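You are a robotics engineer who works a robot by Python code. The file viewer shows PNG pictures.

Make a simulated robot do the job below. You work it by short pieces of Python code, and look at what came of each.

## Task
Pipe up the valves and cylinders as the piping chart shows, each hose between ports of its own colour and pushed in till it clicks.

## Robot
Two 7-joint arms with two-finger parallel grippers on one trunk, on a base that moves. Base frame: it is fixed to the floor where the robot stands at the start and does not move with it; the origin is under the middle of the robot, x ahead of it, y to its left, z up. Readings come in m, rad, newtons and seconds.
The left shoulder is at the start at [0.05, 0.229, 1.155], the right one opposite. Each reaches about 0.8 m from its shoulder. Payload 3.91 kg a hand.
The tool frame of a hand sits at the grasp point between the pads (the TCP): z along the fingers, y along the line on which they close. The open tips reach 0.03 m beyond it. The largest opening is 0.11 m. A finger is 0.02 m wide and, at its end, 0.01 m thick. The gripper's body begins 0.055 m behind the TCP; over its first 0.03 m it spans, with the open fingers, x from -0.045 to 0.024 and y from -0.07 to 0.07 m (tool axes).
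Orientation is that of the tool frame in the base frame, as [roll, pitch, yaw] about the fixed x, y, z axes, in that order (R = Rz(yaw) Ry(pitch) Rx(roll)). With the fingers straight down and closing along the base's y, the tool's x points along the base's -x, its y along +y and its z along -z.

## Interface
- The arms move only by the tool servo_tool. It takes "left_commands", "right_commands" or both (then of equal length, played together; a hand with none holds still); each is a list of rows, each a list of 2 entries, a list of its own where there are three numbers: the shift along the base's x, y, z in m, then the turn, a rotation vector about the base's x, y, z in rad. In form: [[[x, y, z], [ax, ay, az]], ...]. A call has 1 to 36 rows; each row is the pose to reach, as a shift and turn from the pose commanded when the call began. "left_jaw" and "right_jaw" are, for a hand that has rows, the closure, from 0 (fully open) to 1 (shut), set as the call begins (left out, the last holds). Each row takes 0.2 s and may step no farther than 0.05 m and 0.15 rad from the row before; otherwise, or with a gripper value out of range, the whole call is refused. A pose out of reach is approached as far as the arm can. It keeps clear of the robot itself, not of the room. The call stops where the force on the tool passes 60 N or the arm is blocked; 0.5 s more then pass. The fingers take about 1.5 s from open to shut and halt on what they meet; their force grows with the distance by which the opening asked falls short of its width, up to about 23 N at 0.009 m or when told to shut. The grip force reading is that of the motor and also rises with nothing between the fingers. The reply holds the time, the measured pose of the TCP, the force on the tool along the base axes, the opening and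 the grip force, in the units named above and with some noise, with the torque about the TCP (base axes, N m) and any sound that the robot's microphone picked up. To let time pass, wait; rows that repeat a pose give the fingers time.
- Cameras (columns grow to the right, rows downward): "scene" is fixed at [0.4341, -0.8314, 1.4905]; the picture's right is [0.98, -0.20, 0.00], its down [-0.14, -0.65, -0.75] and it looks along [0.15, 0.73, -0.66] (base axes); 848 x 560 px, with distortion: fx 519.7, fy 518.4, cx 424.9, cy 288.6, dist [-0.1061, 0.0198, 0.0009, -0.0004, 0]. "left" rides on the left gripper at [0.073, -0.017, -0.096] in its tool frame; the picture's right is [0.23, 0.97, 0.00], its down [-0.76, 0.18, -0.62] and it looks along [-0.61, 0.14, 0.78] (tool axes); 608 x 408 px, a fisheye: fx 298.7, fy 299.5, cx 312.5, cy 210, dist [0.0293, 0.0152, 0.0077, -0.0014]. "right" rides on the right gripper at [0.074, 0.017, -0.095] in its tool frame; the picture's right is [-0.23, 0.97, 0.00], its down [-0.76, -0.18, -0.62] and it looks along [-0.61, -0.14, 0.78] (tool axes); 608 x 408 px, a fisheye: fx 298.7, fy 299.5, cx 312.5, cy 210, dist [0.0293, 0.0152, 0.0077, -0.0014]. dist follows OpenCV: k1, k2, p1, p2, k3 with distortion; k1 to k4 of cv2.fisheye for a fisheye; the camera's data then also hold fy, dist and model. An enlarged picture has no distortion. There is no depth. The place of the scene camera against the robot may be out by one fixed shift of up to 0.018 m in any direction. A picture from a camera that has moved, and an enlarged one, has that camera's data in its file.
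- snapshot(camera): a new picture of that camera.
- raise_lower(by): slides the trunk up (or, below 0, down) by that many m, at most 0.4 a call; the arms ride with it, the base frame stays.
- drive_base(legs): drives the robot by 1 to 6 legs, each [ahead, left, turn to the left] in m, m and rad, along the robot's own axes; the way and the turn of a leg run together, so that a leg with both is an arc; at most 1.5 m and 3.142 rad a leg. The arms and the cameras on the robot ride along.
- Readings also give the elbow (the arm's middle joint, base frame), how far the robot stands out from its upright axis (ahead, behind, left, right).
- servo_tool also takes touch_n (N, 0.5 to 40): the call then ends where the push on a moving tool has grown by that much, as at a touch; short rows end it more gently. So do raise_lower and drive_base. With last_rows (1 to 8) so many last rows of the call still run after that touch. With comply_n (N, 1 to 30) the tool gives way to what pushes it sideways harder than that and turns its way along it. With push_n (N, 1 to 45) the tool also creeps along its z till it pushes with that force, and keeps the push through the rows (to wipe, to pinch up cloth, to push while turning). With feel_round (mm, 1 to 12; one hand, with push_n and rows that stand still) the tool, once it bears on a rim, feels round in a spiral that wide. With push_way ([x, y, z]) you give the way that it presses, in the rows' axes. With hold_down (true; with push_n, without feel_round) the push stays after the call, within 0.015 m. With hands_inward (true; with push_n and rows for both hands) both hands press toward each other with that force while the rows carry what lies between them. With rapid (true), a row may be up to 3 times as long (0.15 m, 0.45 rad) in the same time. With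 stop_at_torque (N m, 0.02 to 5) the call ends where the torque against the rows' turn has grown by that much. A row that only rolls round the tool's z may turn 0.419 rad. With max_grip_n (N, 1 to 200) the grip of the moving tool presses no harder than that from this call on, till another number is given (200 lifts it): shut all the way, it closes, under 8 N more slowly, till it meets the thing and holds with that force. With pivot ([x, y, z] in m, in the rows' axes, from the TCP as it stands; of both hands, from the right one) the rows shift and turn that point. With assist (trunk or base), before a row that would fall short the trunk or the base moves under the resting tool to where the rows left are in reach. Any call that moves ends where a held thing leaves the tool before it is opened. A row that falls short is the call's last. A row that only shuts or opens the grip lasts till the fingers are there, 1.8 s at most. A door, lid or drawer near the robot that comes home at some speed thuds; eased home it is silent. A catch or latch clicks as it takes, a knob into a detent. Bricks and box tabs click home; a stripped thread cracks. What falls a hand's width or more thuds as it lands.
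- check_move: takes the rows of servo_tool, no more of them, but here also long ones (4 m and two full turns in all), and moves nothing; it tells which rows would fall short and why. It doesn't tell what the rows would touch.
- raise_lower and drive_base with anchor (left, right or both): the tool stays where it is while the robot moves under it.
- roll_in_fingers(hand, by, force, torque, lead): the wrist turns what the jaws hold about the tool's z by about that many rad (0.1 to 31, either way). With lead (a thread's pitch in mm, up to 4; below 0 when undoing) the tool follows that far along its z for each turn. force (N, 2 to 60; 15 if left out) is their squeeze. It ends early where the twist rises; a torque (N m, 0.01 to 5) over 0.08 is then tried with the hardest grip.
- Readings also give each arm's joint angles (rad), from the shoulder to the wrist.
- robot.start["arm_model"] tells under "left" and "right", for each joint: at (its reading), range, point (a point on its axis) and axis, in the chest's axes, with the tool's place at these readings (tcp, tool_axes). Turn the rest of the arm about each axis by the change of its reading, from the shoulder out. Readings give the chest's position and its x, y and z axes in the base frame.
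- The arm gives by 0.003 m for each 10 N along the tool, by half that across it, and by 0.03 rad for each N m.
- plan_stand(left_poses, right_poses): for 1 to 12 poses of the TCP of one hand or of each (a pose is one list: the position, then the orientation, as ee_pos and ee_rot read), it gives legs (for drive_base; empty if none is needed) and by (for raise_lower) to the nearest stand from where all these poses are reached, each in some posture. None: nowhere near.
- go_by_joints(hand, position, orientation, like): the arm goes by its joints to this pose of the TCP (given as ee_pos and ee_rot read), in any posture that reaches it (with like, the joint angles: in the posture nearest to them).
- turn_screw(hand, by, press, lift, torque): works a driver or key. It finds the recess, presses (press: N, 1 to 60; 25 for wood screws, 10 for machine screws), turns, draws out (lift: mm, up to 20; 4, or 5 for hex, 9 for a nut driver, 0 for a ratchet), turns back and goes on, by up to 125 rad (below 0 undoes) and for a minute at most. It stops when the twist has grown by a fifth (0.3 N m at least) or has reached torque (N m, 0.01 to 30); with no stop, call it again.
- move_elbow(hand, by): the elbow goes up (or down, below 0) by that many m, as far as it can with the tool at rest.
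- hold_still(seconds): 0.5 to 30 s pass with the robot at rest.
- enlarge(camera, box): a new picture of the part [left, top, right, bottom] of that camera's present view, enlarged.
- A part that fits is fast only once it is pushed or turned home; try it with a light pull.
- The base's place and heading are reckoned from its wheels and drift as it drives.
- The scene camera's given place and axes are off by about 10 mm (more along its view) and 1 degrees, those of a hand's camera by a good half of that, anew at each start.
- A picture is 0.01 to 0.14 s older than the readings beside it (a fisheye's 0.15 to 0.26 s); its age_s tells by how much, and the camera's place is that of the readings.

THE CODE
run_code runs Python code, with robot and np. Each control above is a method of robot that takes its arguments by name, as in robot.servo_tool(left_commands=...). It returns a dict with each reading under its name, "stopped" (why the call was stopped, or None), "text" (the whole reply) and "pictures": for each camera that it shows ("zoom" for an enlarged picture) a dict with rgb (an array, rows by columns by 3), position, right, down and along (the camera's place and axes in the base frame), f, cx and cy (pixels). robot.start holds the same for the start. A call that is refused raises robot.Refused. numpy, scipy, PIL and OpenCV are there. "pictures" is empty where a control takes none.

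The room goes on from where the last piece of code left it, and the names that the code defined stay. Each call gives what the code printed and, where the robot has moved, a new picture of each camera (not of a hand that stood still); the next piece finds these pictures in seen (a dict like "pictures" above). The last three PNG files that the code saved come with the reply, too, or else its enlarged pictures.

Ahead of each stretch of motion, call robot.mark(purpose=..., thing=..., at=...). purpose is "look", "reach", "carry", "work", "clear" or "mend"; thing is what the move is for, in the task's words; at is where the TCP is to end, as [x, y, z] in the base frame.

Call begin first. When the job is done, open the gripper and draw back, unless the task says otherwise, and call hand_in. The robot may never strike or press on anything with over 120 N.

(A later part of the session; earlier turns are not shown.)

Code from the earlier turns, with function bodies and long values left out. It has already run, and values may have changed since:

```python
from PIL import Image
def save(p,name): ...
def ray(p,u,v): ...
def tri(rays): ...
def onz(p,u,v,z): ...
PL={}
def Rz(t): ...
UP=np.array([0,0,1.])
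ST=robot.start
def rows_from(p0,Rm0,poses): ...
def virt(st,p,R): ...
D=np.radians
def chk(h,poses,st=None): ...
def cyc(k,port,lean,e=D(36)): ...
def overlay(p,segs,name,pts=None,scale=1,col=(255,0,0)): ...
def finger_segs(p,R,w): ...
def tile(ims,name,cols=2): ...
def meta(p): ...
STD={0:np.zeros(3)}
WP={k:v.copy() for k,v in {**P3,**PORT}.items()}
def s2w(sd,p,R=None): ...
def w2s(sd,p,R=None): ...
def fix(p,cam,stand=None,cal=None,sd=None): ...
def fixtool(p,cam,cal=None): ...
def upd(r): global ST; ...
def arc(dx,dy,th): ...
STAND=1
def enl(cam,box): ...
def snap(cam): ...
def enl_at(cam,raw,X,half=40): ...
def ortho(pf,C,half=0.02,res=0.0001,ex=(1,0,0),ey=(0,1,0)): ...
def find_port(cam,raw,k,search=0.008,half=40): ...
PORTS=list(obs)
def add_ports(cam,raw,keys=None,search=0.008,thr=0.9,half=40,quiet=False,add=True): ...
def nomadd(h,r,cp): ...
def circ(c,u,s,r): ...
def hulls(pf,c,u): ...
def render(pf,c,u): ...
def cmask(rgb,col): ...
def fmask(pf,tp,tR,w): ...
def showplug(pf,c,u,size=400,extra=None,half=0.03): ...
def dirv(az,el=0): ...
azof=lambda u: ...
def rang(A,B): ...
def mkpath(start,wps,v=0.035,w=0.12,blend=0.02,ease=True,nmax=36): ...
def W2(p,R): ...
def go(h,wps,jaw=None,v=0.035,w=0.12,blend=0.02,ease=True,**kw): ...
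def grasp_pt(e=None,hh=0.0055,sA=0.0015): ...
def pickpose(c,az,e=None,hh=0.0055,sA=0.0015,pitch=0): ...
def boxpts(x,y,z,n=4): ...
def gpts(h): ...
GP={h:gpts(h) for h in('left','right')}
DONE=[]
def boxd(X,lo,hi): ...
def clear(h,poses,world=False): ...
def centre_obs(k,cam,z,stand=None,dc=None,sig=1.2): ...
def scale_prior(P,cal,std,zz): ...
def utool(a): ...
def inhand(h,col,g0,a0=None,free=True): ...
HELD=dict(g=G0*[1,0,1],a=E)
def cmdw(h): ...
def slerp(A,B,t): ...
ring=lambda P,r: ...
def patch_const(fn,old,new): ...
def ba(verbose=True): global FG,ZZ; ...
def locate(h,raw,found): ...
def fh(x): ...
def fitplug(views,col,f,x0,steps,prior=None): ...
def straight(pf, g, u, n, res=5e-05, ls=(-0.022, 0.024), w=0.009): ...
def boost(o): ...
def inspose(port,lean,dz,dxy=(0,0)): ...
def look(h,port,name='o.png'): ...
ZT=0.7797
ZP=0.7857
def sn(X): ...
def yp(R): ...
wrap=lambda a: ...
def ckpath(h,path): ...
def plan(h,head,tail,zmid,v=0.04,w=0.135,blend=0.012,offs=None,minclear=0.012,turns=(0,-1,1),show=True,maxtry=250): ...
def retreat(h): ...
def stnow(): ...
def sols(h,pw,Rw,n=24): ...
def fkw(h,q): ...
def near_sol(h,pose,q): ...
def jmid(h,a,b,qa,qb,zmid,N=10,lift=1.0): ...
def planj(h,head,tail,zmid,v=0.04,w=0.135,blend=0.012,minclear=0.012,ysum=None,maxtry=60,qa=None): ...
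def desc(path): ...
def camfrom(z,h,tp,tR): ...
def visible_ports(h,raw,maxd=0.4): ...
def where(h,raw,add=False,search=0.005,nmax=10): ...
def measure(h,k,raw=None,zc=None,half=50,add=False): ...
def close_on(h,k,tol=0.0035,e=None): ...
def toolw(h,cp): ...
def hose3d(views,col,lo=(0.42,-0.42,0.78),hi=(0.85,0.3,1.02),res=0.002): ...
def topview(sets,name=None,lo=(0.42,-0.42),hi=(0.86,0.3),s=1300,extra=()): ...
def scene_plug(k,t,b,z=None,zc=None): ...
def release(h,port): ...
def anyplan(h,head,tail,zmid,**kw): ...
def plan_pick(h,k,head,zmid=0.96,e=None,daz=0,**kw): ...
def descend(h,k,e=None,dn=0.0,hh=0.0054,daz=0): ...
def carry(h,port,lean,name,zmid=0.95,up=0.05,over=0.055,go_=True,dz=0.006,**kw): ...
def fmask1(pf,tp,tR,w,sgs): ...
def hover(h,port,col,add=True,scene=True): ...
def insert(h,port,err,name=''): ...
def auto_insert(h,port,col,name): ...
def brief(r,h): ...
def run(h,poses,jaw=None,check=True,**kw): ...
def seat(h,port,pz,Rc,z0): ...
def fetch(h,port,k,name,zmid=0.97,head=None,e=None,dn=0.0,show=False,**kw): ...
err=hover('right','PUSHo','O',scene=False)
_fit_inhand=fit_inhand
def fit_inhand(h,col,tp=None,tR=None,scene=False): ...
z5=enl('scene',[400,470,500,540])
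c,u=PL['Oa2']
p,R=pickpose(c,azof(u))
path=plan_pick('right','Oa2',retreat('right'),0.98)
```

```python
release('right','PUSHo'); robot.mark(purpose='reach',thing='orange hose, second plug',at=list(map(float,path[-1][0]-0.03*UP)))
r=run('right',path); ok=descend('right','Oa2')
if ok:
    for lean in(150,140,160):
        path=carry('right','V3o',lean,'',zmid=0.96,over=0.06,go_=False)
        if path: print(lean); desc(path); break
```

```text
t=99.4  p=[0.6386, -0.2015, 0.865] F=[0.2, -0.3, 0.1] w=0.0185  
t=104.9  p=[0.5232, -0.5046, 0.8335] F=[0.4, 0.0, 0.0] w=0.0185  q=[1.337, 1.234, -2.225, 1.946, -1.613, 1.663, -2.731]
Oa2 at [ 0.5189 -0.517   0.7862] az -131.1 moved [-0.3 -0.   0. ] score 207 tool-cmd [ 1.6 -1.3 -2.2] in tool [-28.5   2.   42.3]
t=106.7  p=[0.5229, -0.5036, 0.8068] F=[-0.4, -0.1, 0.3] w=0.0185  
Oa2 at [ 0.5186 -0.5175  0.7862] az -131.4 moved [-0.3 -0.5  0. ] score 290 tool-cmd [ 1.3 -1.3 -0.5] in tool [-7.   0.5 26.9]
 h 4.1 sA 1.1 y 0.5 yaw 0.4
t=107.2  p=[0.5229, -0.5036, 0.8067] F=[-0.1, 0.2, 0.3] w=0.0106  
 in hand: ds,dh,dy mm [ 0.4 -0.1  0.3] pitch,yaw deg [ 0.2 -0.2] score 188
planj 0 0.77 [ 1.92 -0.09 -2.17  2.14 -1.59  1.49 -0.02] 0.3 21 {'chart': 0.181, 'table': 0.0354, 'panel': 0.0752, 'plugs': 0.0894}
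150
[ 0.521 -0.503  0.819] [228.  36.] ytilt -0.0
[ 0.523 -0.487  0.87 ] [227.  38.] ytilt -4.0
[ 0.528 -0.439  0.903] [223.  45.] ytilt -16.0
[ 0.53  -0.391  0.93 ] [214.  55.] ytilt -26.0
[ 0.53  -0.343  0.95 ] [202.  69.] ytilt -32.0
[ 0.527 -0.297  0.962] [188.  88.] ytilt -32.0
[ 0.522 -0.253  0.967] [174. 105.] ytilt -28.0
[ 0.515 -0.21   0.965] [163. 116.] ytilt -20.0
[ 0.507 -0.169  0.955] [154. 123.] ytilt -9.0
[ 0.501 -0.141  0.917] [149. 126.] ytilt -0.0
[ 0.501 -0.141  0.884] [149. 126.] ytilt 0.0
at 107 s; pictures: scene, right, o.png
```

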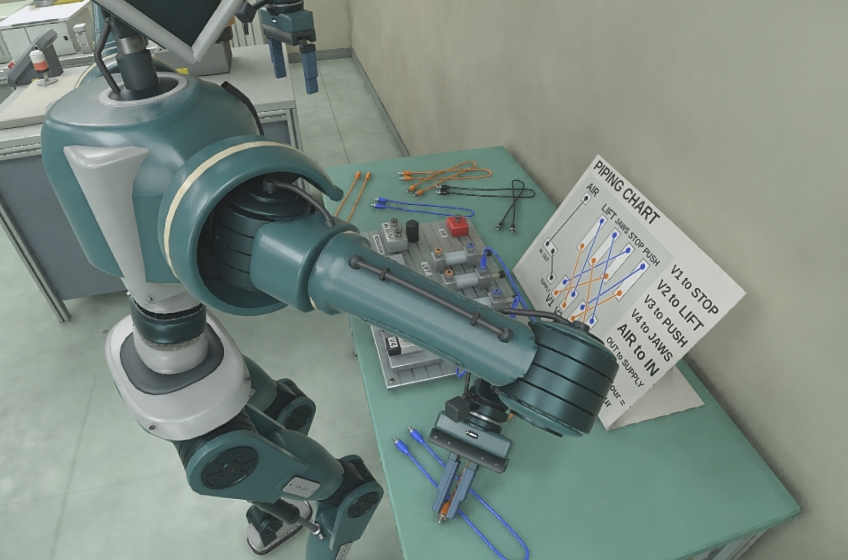

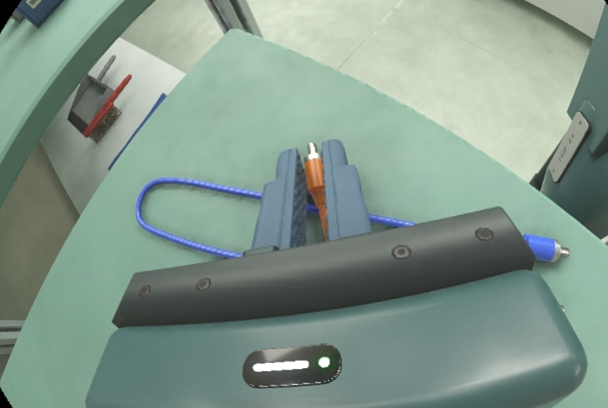

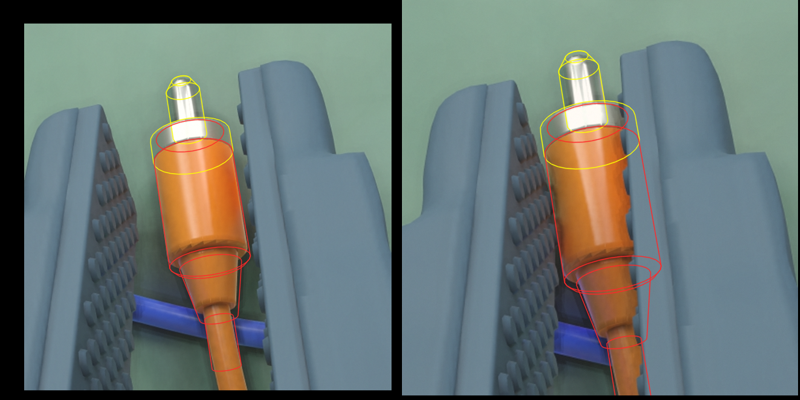

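```python
robot.mark(purpose='carry',thing='orange hose to V3',at=list(map(float,path[-1][0]))); r=run('right',path)
ok=auto_insert('right','V3o','O','orange hose')
za=enl('scene',[370,250,560,460]); save(za,'a.png')
```

```text
t=111.8  p=[0.5034, -0.1411, 0.883] F=[0.9, -0.7, -0.1] w=0.0106  q=[1.588, -0.005, -2.161, 2.049, -1.862, 1.676, -0.012]
 locate 10 shift [0.1353 0.1675 0.3064 1.1001 2.5692 1.6913] cost 8.1
 in hand: ds,dh,dy mm [ 0.3 -0.1  0.2] pitch,yaw deg [ 0.4 -0.3] score 189
 tip-port mm [2.2 0.1 5.4] axis [-0.005  0.004 -1.   ] port seen True tool-cmd [ 2.2 -0.1 -0.3]
t=113.2  p=[0.502, -0.1418, 0.8741] F=[-1.9, -0.5, 3.5] w=0.0106  
 depth 3.8
t=114.6  p=[0.4994, -0.1415, 0.8658] F=[-0.8, -0.1, 22.7] w=0.0106 heard: snap 
 depth 12.1 snap
t=115.3  p=[0.5012, -0.1424, 0.8684] F=[0.8, 3.6, -8.0] w=0.0106  
 pull -8.0 rose 2.6
at 115 s; pictures: scene, right, o.png, a.png
```

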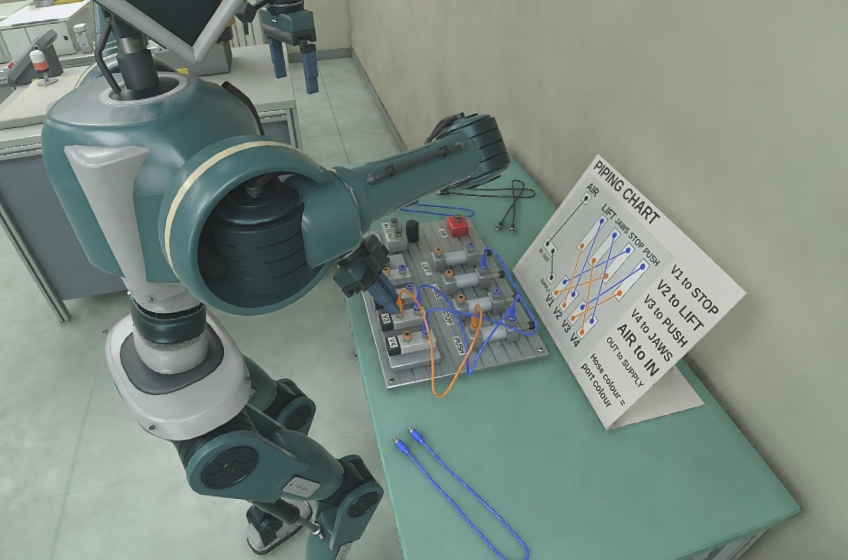

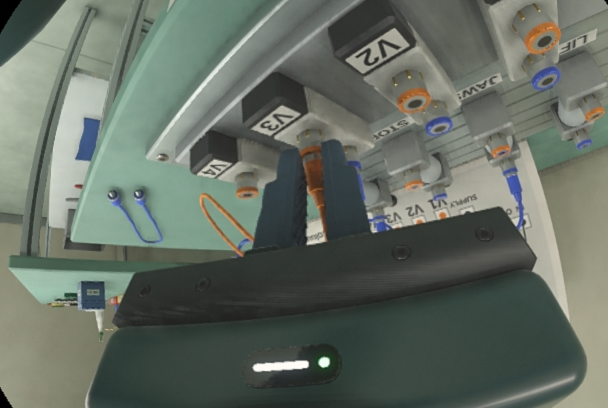

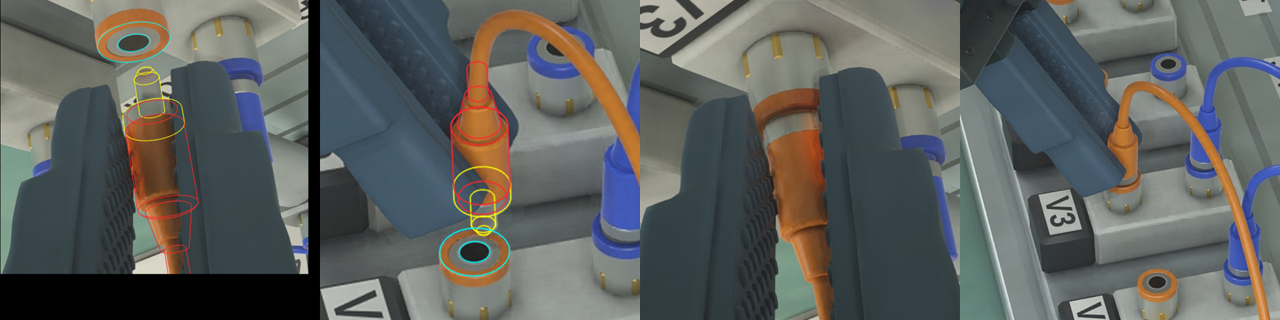

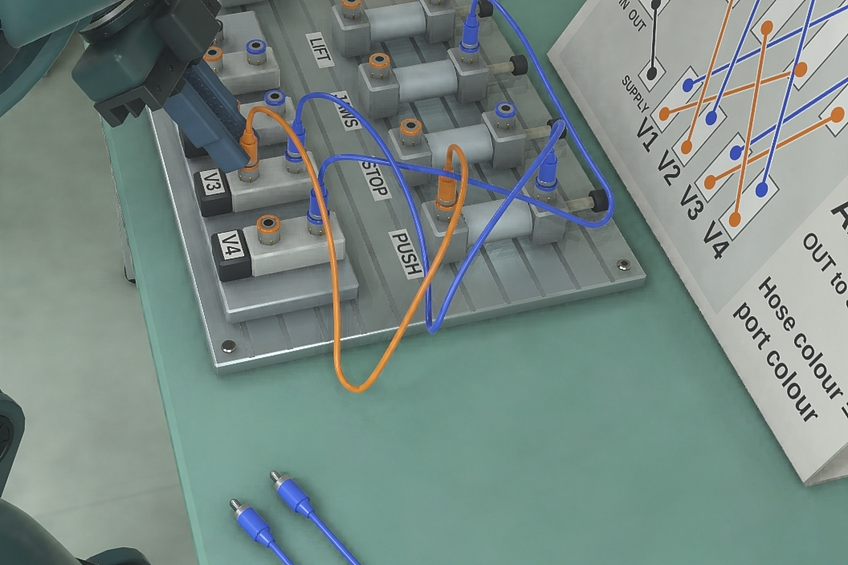

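```python
z8=enl('scene',[385,385,505,465]); scene_plug('Ba1',(67,369),(170,481),z8); scene_plug('Ba2',(171,295),(273,404),z8)
ok=fetch('right','V3o','Ba1','third blue hose, first plug',zmid=0.97,show=True)
if ok:
    for lean in(150,140,160):
        path=carry('right','STOPb',lean,'',zmid=0.975,up=0.07,over=0.075,go_=False)
        if path: print(lean); desc(path); break
```

```text
Ba1 [ 0.4789 -0.3994  0.7857] 117.6 297
Ba2 [ 0.5053 -0.3857  0.7857] 117.1 292
at pick {'chart': 0.2311, 'table': 0.0218, 'panel': 0.1456, 'plugs': 0.1945}
planj 0 0.74 [ 1.65  2.03 -2.44  2.13 -0.94  1.01 -1.98] 0.3 22 {'chart': 0.2455, 'table': 0.0518, 'panel': 0.074, 'plugs': 0.0758}
[ 0.494 -0.139  0.882] [149. 126.] ytilt 0.0
[ 0.485 -0.142  0.936] [148. 124.] ytilt -4.0
[ 0.495 -0.181  0.955] [143. 119.] ytilt -16.0
[ 0.499 -0.22   0.967] [141. 109.] ytilt -25.0
[ 0.499 -0.257  0.972] [142.  95.] ytilt -31.0
[ 0.496 -0.291  0.97 ] [143.  77.] ytilt -32.0
[ 0.492 -0.322  0.96 ] [143.  61.] ytilt -29.0
[ 0.488 -0.35   0.944] [139.  51.] ytilt -22.0
[ 0.484 -0.376  0.921] [132.  44.] ytilt -14.0
[ 0.481 -0.4    0.893] [123.  39.] ytilt -5.0
[ 0.479 -0.414  0.849] [117.  36.] ytilt -0.0
t=116.1  p=[0.5012, -0.1429, 0.8682] F=[-0.4, -0.1, 0.1] w=0.0185  
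t=121.0  p=[0.4809, -0.4142, 0.8332] F=[0.1, 0.2, 0.7] w=0.0185  q=[1.244, 1.738, -2.32, 2.011, -0.579, 0.75, -2.346]
Ba1 at [ 0.4787 -0.3994  0.7857] az 117.5 moved [-0.2  0.   0. ] score 274 tool-cmd [ 1.4 -0.9 -1.9] in tool [-27.8  -1.1  43.6]
t=122.7  p=[0.4791, -0.4126, 0.8067] F=[0.1, -0.7, -0.2] w=0.0185  
Ba1 at [ 0.4777 -0.3986  0.7857] az 117.8 moved [-0.9  0.8  0. ] score 277 tool-cmd [ 0.7 -0.  -0. ] in tool [-7.  -0.5 27.2]
 h 3.9 sA 0.8 y -0.5 yaw -0.0
t=123.2  p=[0.4789, -0.4128, 0.8066] F=[-0.5, -0.2, 0.1] w=0.0107  
 in hand: ds,dh,dy mm [ 0.7 -0.1  0.1] pitch,yaw deg [0.2 0.2] score 200
planj 0 0.77 [ 2.01  0.14 -2.41  1.78 -1.65  1.27 -0.6 ] 0.3 22 {'chart': 0.1515, 'table': 0.0351, 'panel': 0.0649, 'plugs': 0.0499}
150
[ 0.478 -0.413  0.819] [117.  36.] ytilt 0.0
[ 0.48  -0.41   0.877] [117.  36.] ytilt -0.0
[ 0.505 -0.364  0.922] [130.  35.] ytilt -6.0
[ 0.534 -0.318  0.954] [142.  41.] ytilt -11.0
[ 0.563 -0.279  0.972] [149.  52.] ytilt -15.0
[ 0.592 -0.246  0.98 ] [152.  66.] ytilt -17.0
[ 0.62  -0.216  0.981] [151.  82.] ytilt -17.0
[ 0.646 -0.186  0.977] [150.  98.] ytilt -14.0
[ 0.671 -0.158  0.969] [149. 113.] ytilt -8.0
[ 0.692 -0.13   0.952] [149. 125.] ytilt -0.0
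[ 0.693 -0.129  0.893] [149. 126.] ytilt 0.0
at 123 s; pictures: scene, right, o.png
```

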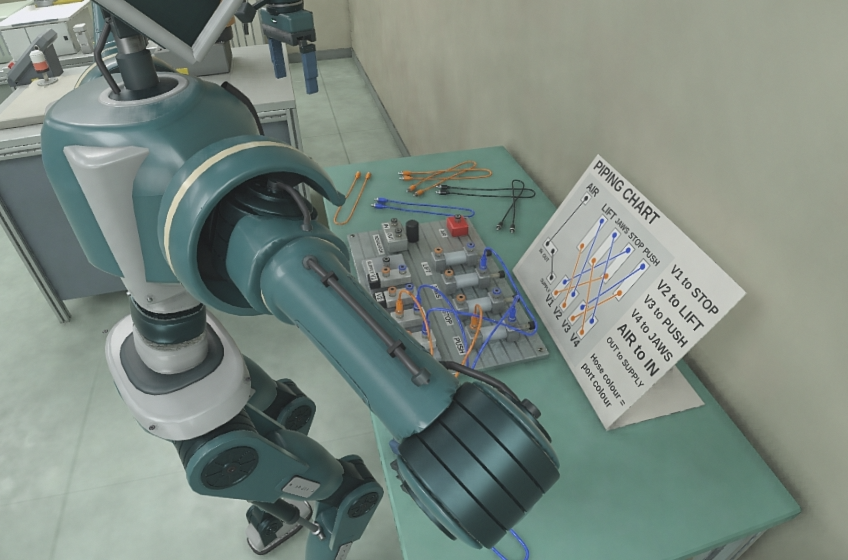

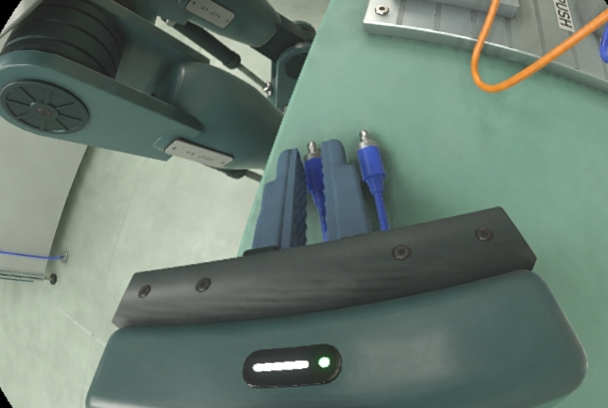

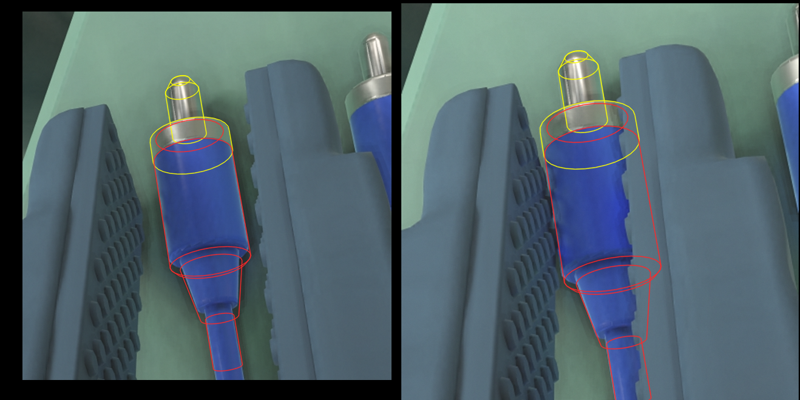

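```python
def descend(h,k,e=None,dn=0.0,hh=0.0056,daz=0):
    raw=snap(h); nomadd(h,ST,raw); c0=PL[k][0].copy(); im,off=measure(h,k,raw); c,u=PL[k]
    if np.linalg.norm(c-c0)>0.008: im.save('o.png'); print('MOVED MUCH'); return False
    p,R=pickpose(c,azof(u)+daz,e=e,hh=hh,pitch=np.arcsin(u[2])); p=p+dn*np.cross(UP,u)-off*[0.6,0.6,0.35]
    r=go(h,[(p+0.016*UP,R),(p,R)],v=0.008,blend=0.003,touch_n=4)
    if r['stopped'] and cmdw(h)[0][2]-p[2]>0.0035: measure(h,k)[0].save('o.png'); print('STOPPED EARLY',(cmdw(h)[0]-p)*1e3); return False
    return close_on(h,k,e=e)
robot.mark(purpose='carry',thing='third blue hose to STOP',at=list(map(float,path[-1][0]))); r=run('right',path)
err=hover('right','STOPb','B',scene=False)
```

```text
t=128.0  p=[0.6953, -0.1308, 0.88] F=[-0.1, 0.8, 0.7] w=0.0107  q=[1.487, 0.347, -2.005, 1.667, -2.128, 1.6, -0.677]
 locate 2 shift [0.5424 0.9477 0.2346 0.0747 0.5341 0.6741] cost 0.7
 in hand: ds,dh,dy mm [ 0.8 -0.2  0.2] pitch,yaw deg [0.2 0.1] score 196
 tip-port mm [ 2.9 -0.5  3.4] axis [-0.005  0.001 -1.   ] port seen True tool-cmd [ 2.9 -0.4 -1.7]
at 129 s; pictures: scene, right, h.png
```

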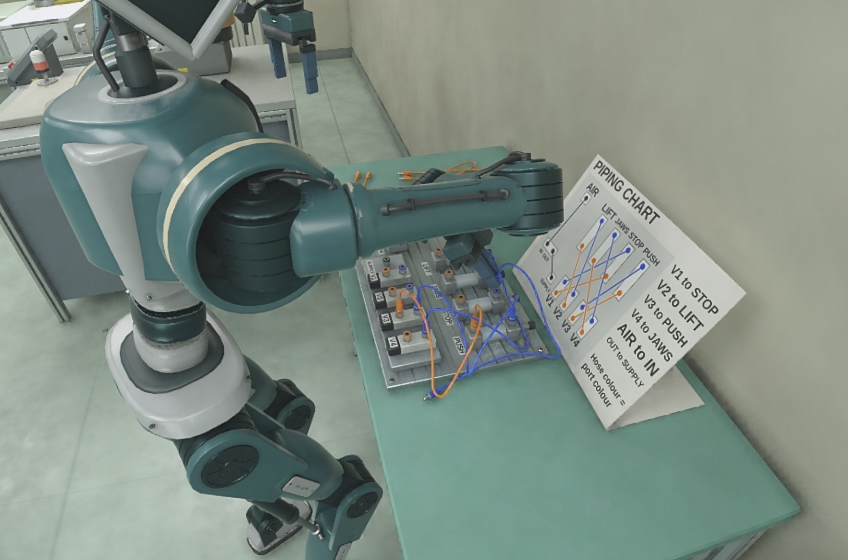

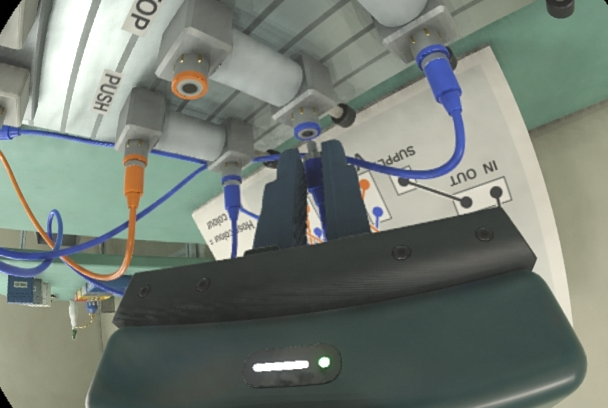

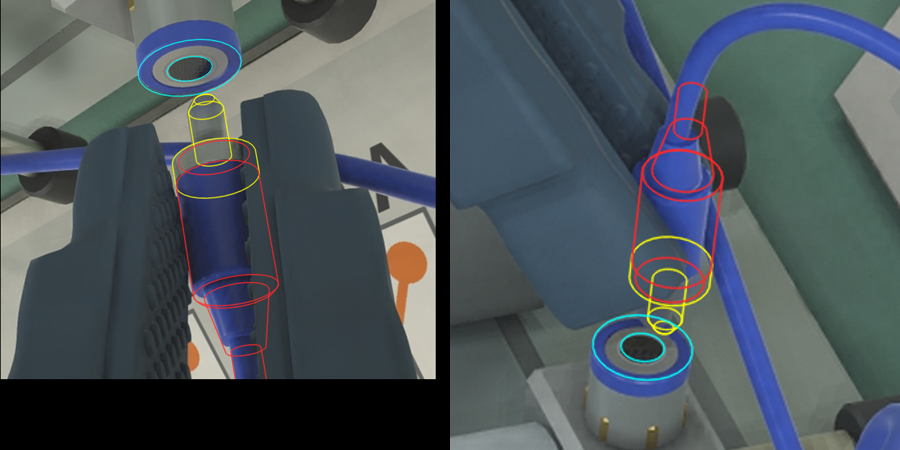

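```python
ok=insert('right','STOPb',err-[0.0005,-0.0002,0],'third blue hose')
za=enl('scene',[405,280,585,410]); z5=enl('scene',[400,360,490,420]); save(za,'a.png'); save(z5,'b.png'); a=Image.open('o.png').resize((600,300)); a.save('o.png')
```

```text
t=129.7  p=[0.694, -0.13, 0.8748] F=[0.1, -2.1, 1.6] w=0.0107  
 depth 1.8
t=131.1  p=[0.6937, -0.1306, 0.8652] F=[-1.0, -3.0, 13.5] w=0.0107 heard: snap 
 depth 11.4 snap
t=131.8  p=[0.694, -0.1309, 0.8655] F=[0.7, 0.2, -3.2] w=0.0107  
 pull -3.2 rose 0.3
at 132 s; pictures: scene, right, a.png, b.png, o.png
```

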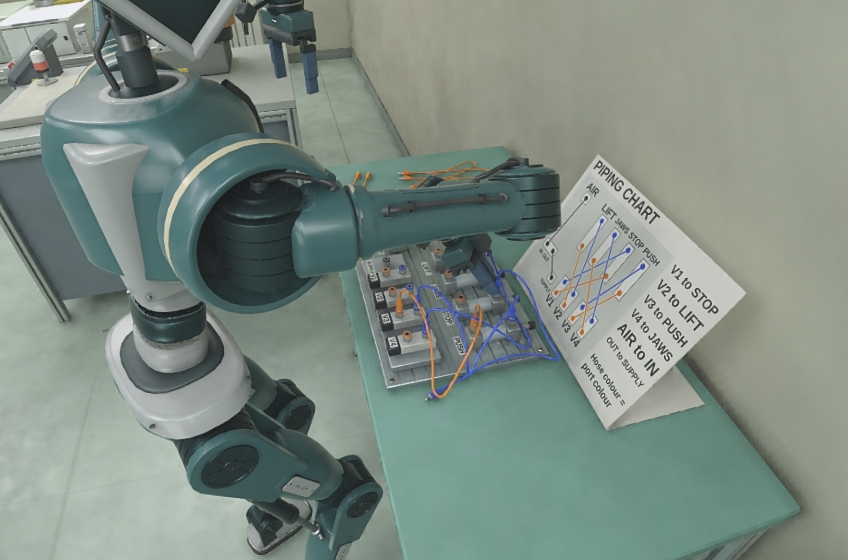

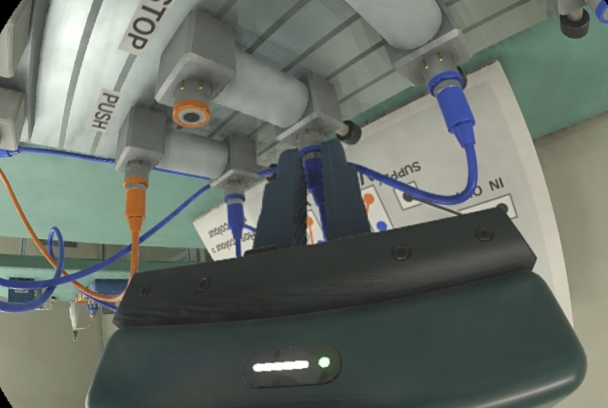

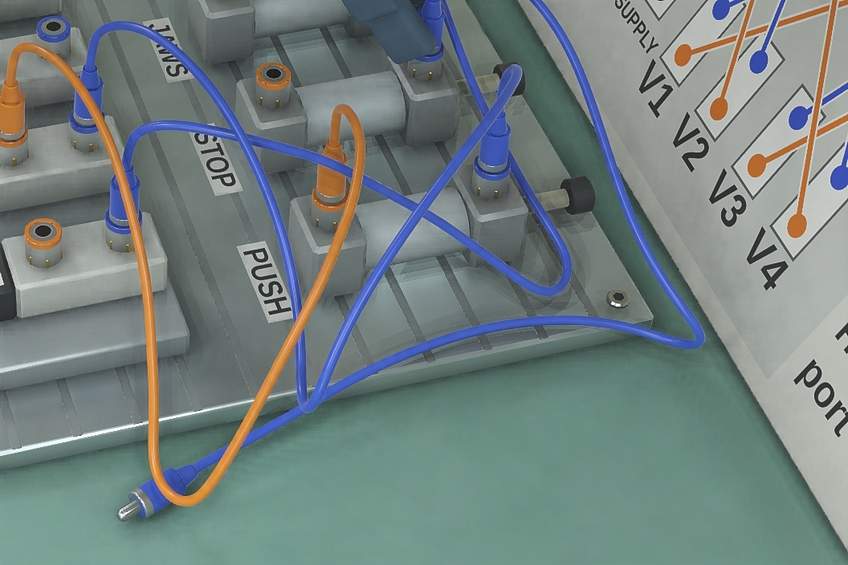

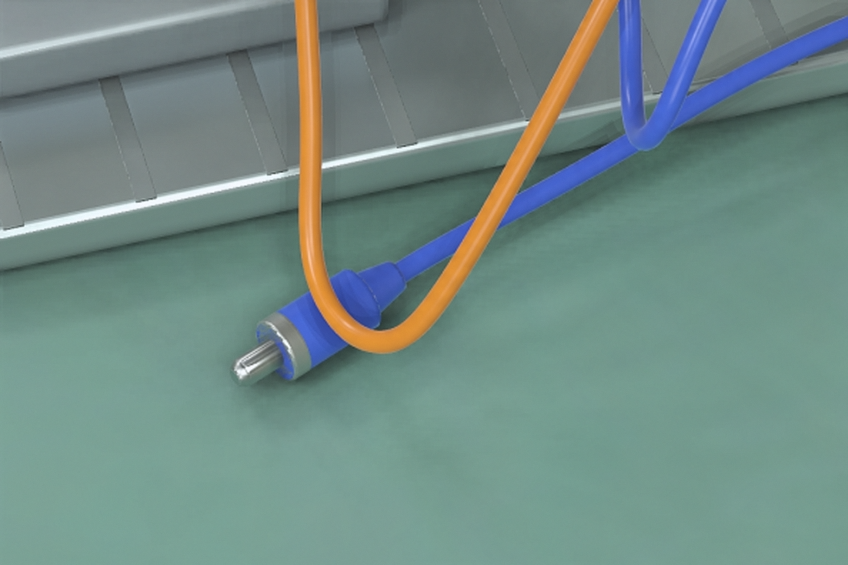

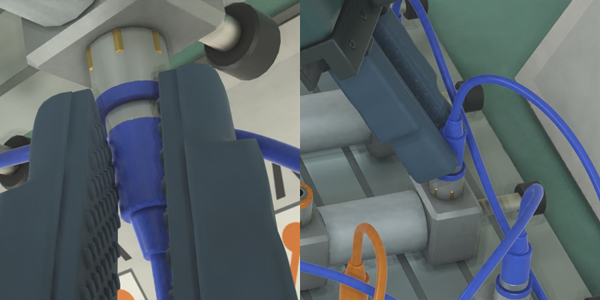

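```python
scene_plug('Ba2',(236,376),(403,272),z5)
zl=enl('left',[0,0,120,120]); zr=enl('right',[0,100,200,330]); zs=enl('scene',[380,275,570,410])
pS,pL,pR=fix(zs,'scene'),fix(zl,'left'),fix(zr,'right')
XO=hose3d([pS,pR],'O',lo=(0.48,-0.42,0.78),hi=(0.7,-0.12,0.95)); XB=hose3d([pS,pR],'B',lo=(0.5,-0.42,0.78),hi=(0.8,-0.2,0.93))
XO2=hose3d([pS,pL],'O',lo=(0.48,-0.42,0.78),hi=(0.7,-0.12,0.95)); XB2=hose3d([pS,pL],'B',lo=(0.5,-0.42,0.78),hi=(0.8,-0.2,0.93))
kw=dict(hi=(0.8,-0.1),lo=(0.48,-0.42),s=1500)
tile([topview([XO,XB],**kw),topview([XO2,XB2],**kw),Image.fromarray(zl['rgb']).resize((480,480))],'o.png',3)
c,u=PL['Ba2']
for az in(150,160,170,180,200):
    for e_ in(36,45): print(az,e_,clear('right',[pickpose(c,D(az),e=D(e_))],True))
```

```text
Ba2 [ 0.5509 -0.3136  0.7857] -154.9 145
150 36 {'chart': 0.1101, 'table': 0.0218, 'panel': 0.0276, 'plugs': 0.0657}
150 45 {'chart': 0.1438, 'table': 0.0358, 'panel': 0.0344, 'plugs': 0.0642}
160 36 {'chart': 0.0973, 'table': 0.0218, 'panel': 0.0187, 'plugs': 0.0566}
160 45 {'chart': 0.1326, 'table': 0.0358, 'panel': 0.0297, 'plugs': 0.0566}
170 36 {'chart': 0.0897, 'table': 0.0218, 'panel': 0.0181, 'plugs': 0.0455}
170 45 {'chart': 0.1258, 'table': 0.0358, 'panel': 0.0265, 'plugs': 0.0455}
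180 36 {'chart': 0.086, 'table': 0.0218, 'panel': 0.0117, 'plugs': 0.032}
180 45 {'chart': 0.1224, 'table': 0.0358, 'panel': 0.0156, 'plugs': 0.032}
200 36 {'chart': 0.0952, 'table': 0.0218, 'panel': -0.0105, 'plugs': -0.0011}
200 45 {'chart': 0.1307, 'table': 0.0358, 'panel': -0.0042, 'plugs': 0.008}
at 132 s; pictures: o.png
```

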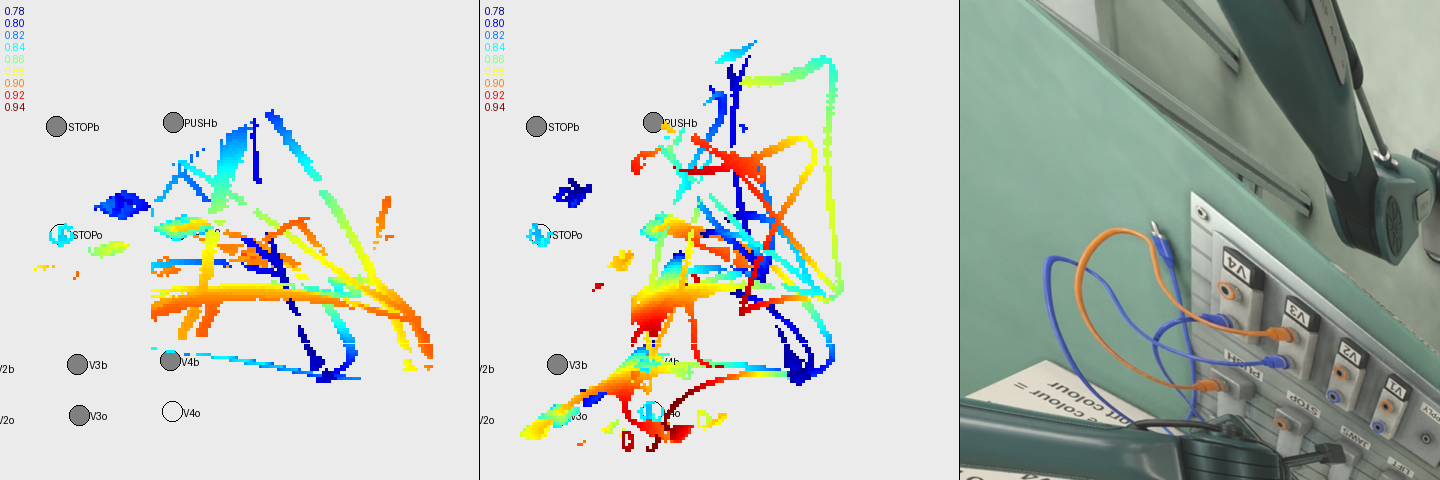

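```python
pf=fix(z5,'scene'); t,b=onz(pf,236,376,ZP),onz(pf,403,272,ZP); print(t,b,np.degrees(azof(t-b)),np.linalg.norm(t-b))
def clear(h,poses,world=False):
    o={}
    for p,R in poses:
        if not world: p,R=s2w(STD[STAND],p,R)
        X=p+GP[h]@R.T
        a=(0.807+0.02*(-0.44-X[:,1])+0.545*(X[:,2]-0.778)-X[:,0])*0.878; b=np.maximum(-0.443-X[:,1],X[:,1]+0.015); c=X[:,2]-1.047
        dd=np.c_[a,b,c]; ch=np.linalg.norm(np.maximum(dd,0),axis=1)+np.minimum(dd.max(1),0)
        pn=[boxd(X,(0.455,-0.285,0.7),(0.775,0.195,0.792)).min(),boxd(X,(0.475,-0.25,0.7),(0.585,0.065,0.806)).min(),boxd(X,(0.475,-0.23,0.7),(0.575,-0.012,0.826)).min(),boxd(X,(0.625,-0.235,0.7),(0.772,0.032,0.825)).min(),boxd(X,(0.54,0.08,0.7),(0.625,0.175,0.825)).min(),boxd(X,(0.59,0.11,0.7),(0.625,0.145,0.842)).min(),boxd(X,(0.695,0.115,0.7),(0.735,0.16,0.82)).min()]
        v=dict(chart=ch.min(),table=(X[:,2]-ZT).min(),panel=min(pn))
        v['plugs']=min(boxd(X,WP[k]-[0.0075,0.0075,0.02],WP[k]+[0.0075,0.0075,0.031 if k in DONE else 0]).min() for k in PORTS)
        for k in v: o[k]=min(o.get(k,9),v[k])
    return {k:round(float(x),4) for k,x in o.items()}
c,u=PL['Ba2']
for az,e_ in((190,42),(193,42),(196,42),(196,46),(200,46)):
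    p,R=pickpose(c,D(az),e=D(e_),sA=-0.0008); print(az,e_,clear('right',[(p+s_*u,R) for s_ in(0,0.02,0.04,0.06)],True),max([x[2] for x in sols('right',p,R)]+[-1]).round(2))
Hs=dict(HELD)
for e_ in(42,46):
    HELD.update(a=D(e_),g=grasp_pt(D(e_),0.0055,-0.0008))
    for lean in(130,145,160,175,190):
        ps=inspose('V1b',lean,0); S=sols('right',*ps); print(e_,lean,[x[0].round(1).tolist() for x in S if x[2]>0.08][:4],clear('right',[ps],True)['plugs'])
HELD.update(Hs); Image.new('RGB',(8,8)).save('o.png')
```

```text
[ 0.5335 -0.3217  0.7857] [ 0.5682 -0.3057  0.7857] -155.3330659764963 0.03824486416191744
190 42 {'chart': 0.1101, 'table': 0.0312, 'panel': 0.0121, 'plugs': 0.0154} 0.56
193 42 {'chart': 0.1119, 'table': 0.0312, 'panel': 0.0123, 'plugs': 0.0087} 0.57
196 42 {'chart': 0.1139, 'table': 0.0312, 'panel': 0.0143, 'plugs': 0.0029} 0.57
196 46 {'chart': 0.1304, 'table': 0.0373, 'panel': 0.0198, 'plugs': 0.0073} 0.56
200 46 {'chart': 0.1329, 'table': 0.0373, 'panel': 0.015, 'plugs': 0.0081} 0.58
42 130 [] 0.0717
42 145 [] 0.0724
42 160 [] 0.0711
42 175 [[1.4, -0.1, -2.1, 1.7, 0.9, -1.7, 2.6], [1.4, -0.1, -2.1, 1.7, -2.2, 1.7, -0.6], [1.3, -0.0, -1.9, 1.7, 0.7, -1.9, 2.4], [1.3, -0.0, -1.9, 1.7, -2.4, 1.9, -0.7]] 0.0703
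42 190 [[1.5, -0.1, -2.1, 1.9, 0.8, -1.7, 2.4], [1.5, -0.1, -2.1, 1.9, -2.4, 1.7, -0.7], [1.3, 0.0, -2.0, 1.9, 0.6, -1.8, 2.3], [1.3, 0.0, -2.0, 1.9, -2.5, 1.8, -0.9]] 0.0629
46 130 [] 0.0661
46 145 [] 0.0691
46 160 [] 0.0676
46 175 [] 0.0667
46 190 [[1.4, -0.1, -2.1, 1.9, 0.7, -1.7, 2.5], [1.4, -0.1, -2.1, 1.9, -2.4, 1.7, -0.7], [1.2, 0.0, -2.0, 1.9, 0.5, -1.9, 2.3], [1.2, 0.0, -2.0, 1.9, -2.6, 1.9, -0.9]] 0.0612
at 132 s; pictures: o.png
```

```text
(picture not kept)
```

```python
E2=D(40); HELD.update(a=E2,g=grasp_pt(E2,0.0055,0.0))
p0,R0_=cmdw('right')
for lean in(160,170,180):
    ps=inspose('V1b',lean,-0.012); print(lean,ckpath('right',[W2(p0+0.08*UP,R0_),W2(ps[0]+0.07*UP,ps[1]),W2(*ps)])[:150])
HELD.update(Hs)
c,u=PL['Ba2']; p,R=pickpose(c,D(188),e=E2,hh=0.0048,sA=0.0); pre=p+0.045*u+0.012*UP
path=anyplan('right',retreat('right'),[(pre+0.035*u+0.11*UP,R),(pre+0.02*u+0.03*UP,R),(pre,R)],1.0); desc(path); Image.new('RGB',(8,8)).save('o.png')
```

```text
160 every row is in reach
170 every row is in reach
180 every row is in reach
planj 0 0.63 [ 1.11  1.26 -1.59  2.14 -1.13  1.59 -1.98] 0.3 20 {'chart': 0.144, 'table': 0.0408, 'panel': 0.0315, 'plugs': 0.0399}
[ 0.688 -0.126  0.88 ] [149. 126.] ytilt 0.0
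[ 0.669 -0.127  0.936] [150. 124.] ytilt -3.0
[ 0.646 -0.159  0.966] [153. 114.] ytilt -13.0
[ 0.621 -0.192  0.987] [160. 101.] ytilt -20.0
[ 0.594 -0.225  0.998] [168.  85.] ytilt -23.0
[ 0.565 -0.258  0.998] [177.  68.] ytilt -21.0
[ 0.535 -0.292  0.983] [183.  55.] ytilt -15.0
[ 0.505 -0.326  0.952] [187.  45.] ytilt -6.0
[ 0.496 -0.341  0.889] [187.  40.] ytilt -0.0
[ 0.514 -0.333  0.83 ] [187.  40.] ytilt -0.0
at 132 s; pictures: scene, o.png
```

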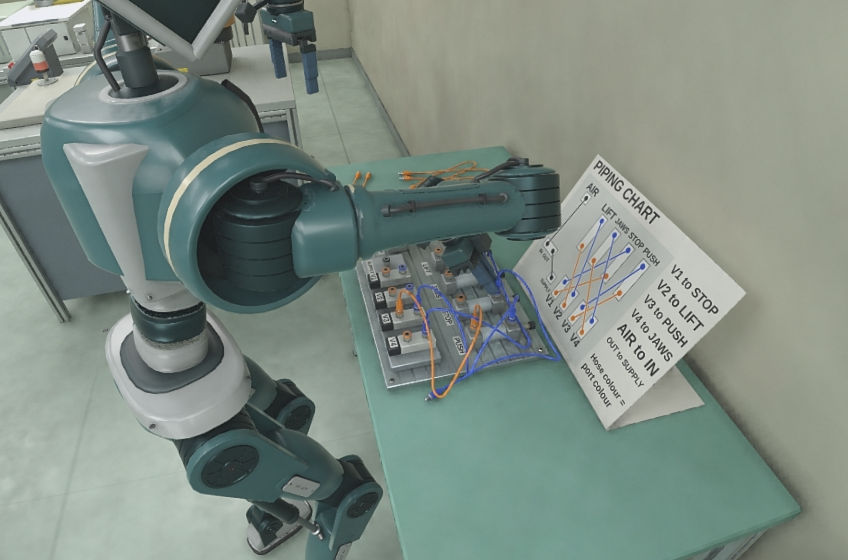

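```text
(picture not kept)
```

```python
pre=p+0.03*u+0.008*UP
path=anyplan('right',retreat('right'),[(pre+0.04*u+0.11*UP,R),(pre+0.025*u+0.025*UP,R),(pre,R)],1.0)
OPEN=0.024; release('right','STOPb'); OPEN=0.019
robot.mark(purpose='reach',thing='third blue hose, second plug',at=list(map(float,W2(p,R)[0]))); r=run('right',path)
raw=snap('right'); z=enl('right',[240,130,400,290]); zs=enl('scene',[400,350,500,420])
tile([Image.fromarray(z['rgb']),Image.fromarray(zs['rgb'])],'o.png',2)
```

```text
planj 0 0.63 [ 0.53  1.16 -0.91  2.1  -1.24  1.81 -1.91] 0.3 19 {'chart': 0.1301, 'table': 0.0368, 'panel': 0.0255, 'plugs': 0.0304}
t=132.4  p=[0.6941, -0.1294, 0.8653] F=[-0.5, -0.2, 0.2] w=0.0238  
t=136.6  p=[0.5357, -0.3276, 0.8142] F=[0.2, 0.6, -0.5] w=0.0238  q=[1.051, 1.011, -1.756, 1.712, -1.19, 1.468, -2.224]
at 137 s; pictures: scene, right, o.png
```

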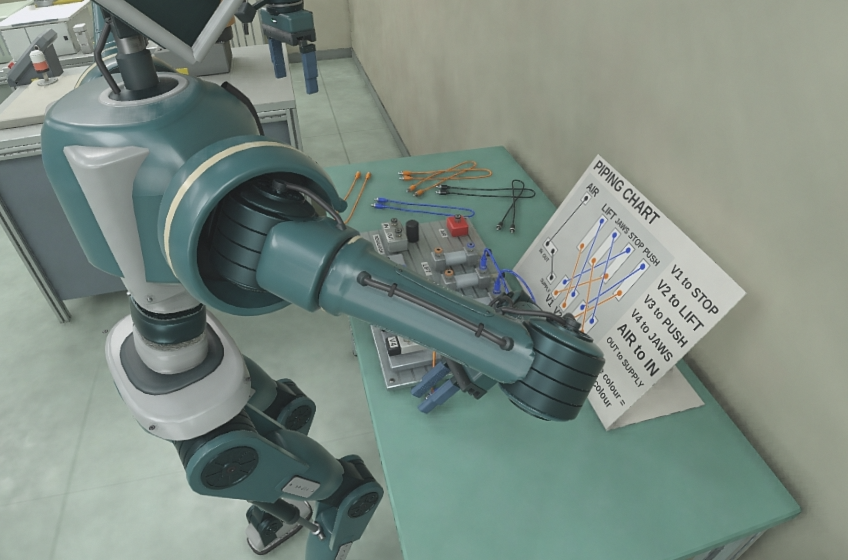

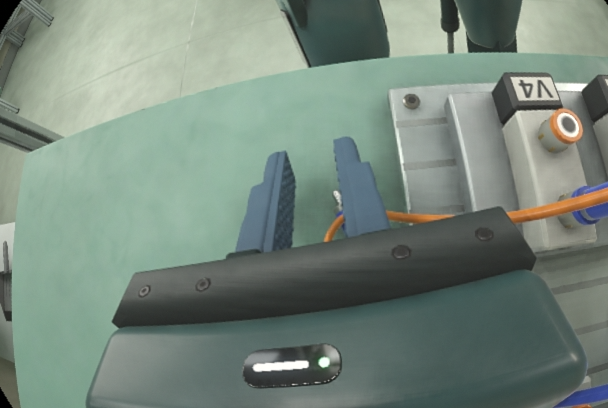

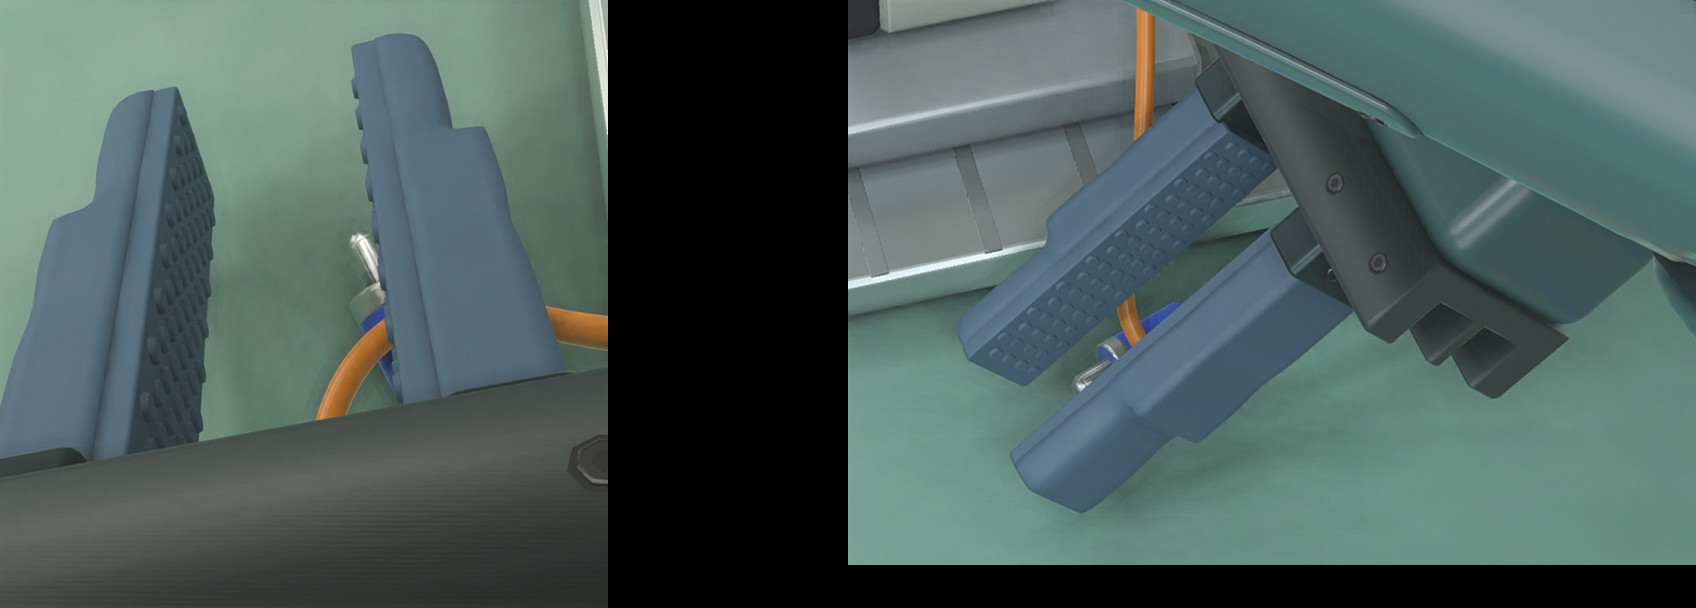

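```python
tp,tR,f=where('right',raw)
X,e_=tri([ray(camfrom(z,'right',tp,tR),357,237),ray(fix(zs,'scene'),231,385)]); print(X,e_,'expected',c+0.02*u,(tp-cmdw('right')[0])*1e3)
off=tp-cmdw('right')[0]; c2=np.r_[(X-0.02*u)[:2],ZP]; PL['Ba2']=(c2,u)
p,R=pickpose(c2,D(188),e=E2,hh=0.0050,sA=0.0); p=p-off*[0.6,0.6,0.4]
r=go('right',[(p+0.026*u+0.001*UP,R),(p,R)],v=0.006,blend=0.002,touch_n=4)
z=enl('right',[255,125,385,255]); zs=enl('scene',[400,350,500,420])
tile([Image.fromarray(z['rgb']),Image.fromarray(zs['rgb'])],'o.png',2)
```

```text
locate 1 shift [ 1.1261  0.65    0.0591 -0.0241  0.0721 -0.3505] cost 0.6
[ 0.5358 -0.3205  0.7892] [0.0001816891404796458, 0.00018168914047989845] expected [ 0.5328 -0.3221  0.7857] [ 2.9221 -3.3196 -0.7506]
t=138.7 STOP p=[0.5556, -0.3123, 0.8083] F=[0.5, 0.1, 0.4] w=0.0238 stopped in row 7 (right hand): the force on the tool changed by as much as was asked; the
at 139 s; pictures: scene, right, o.png
```

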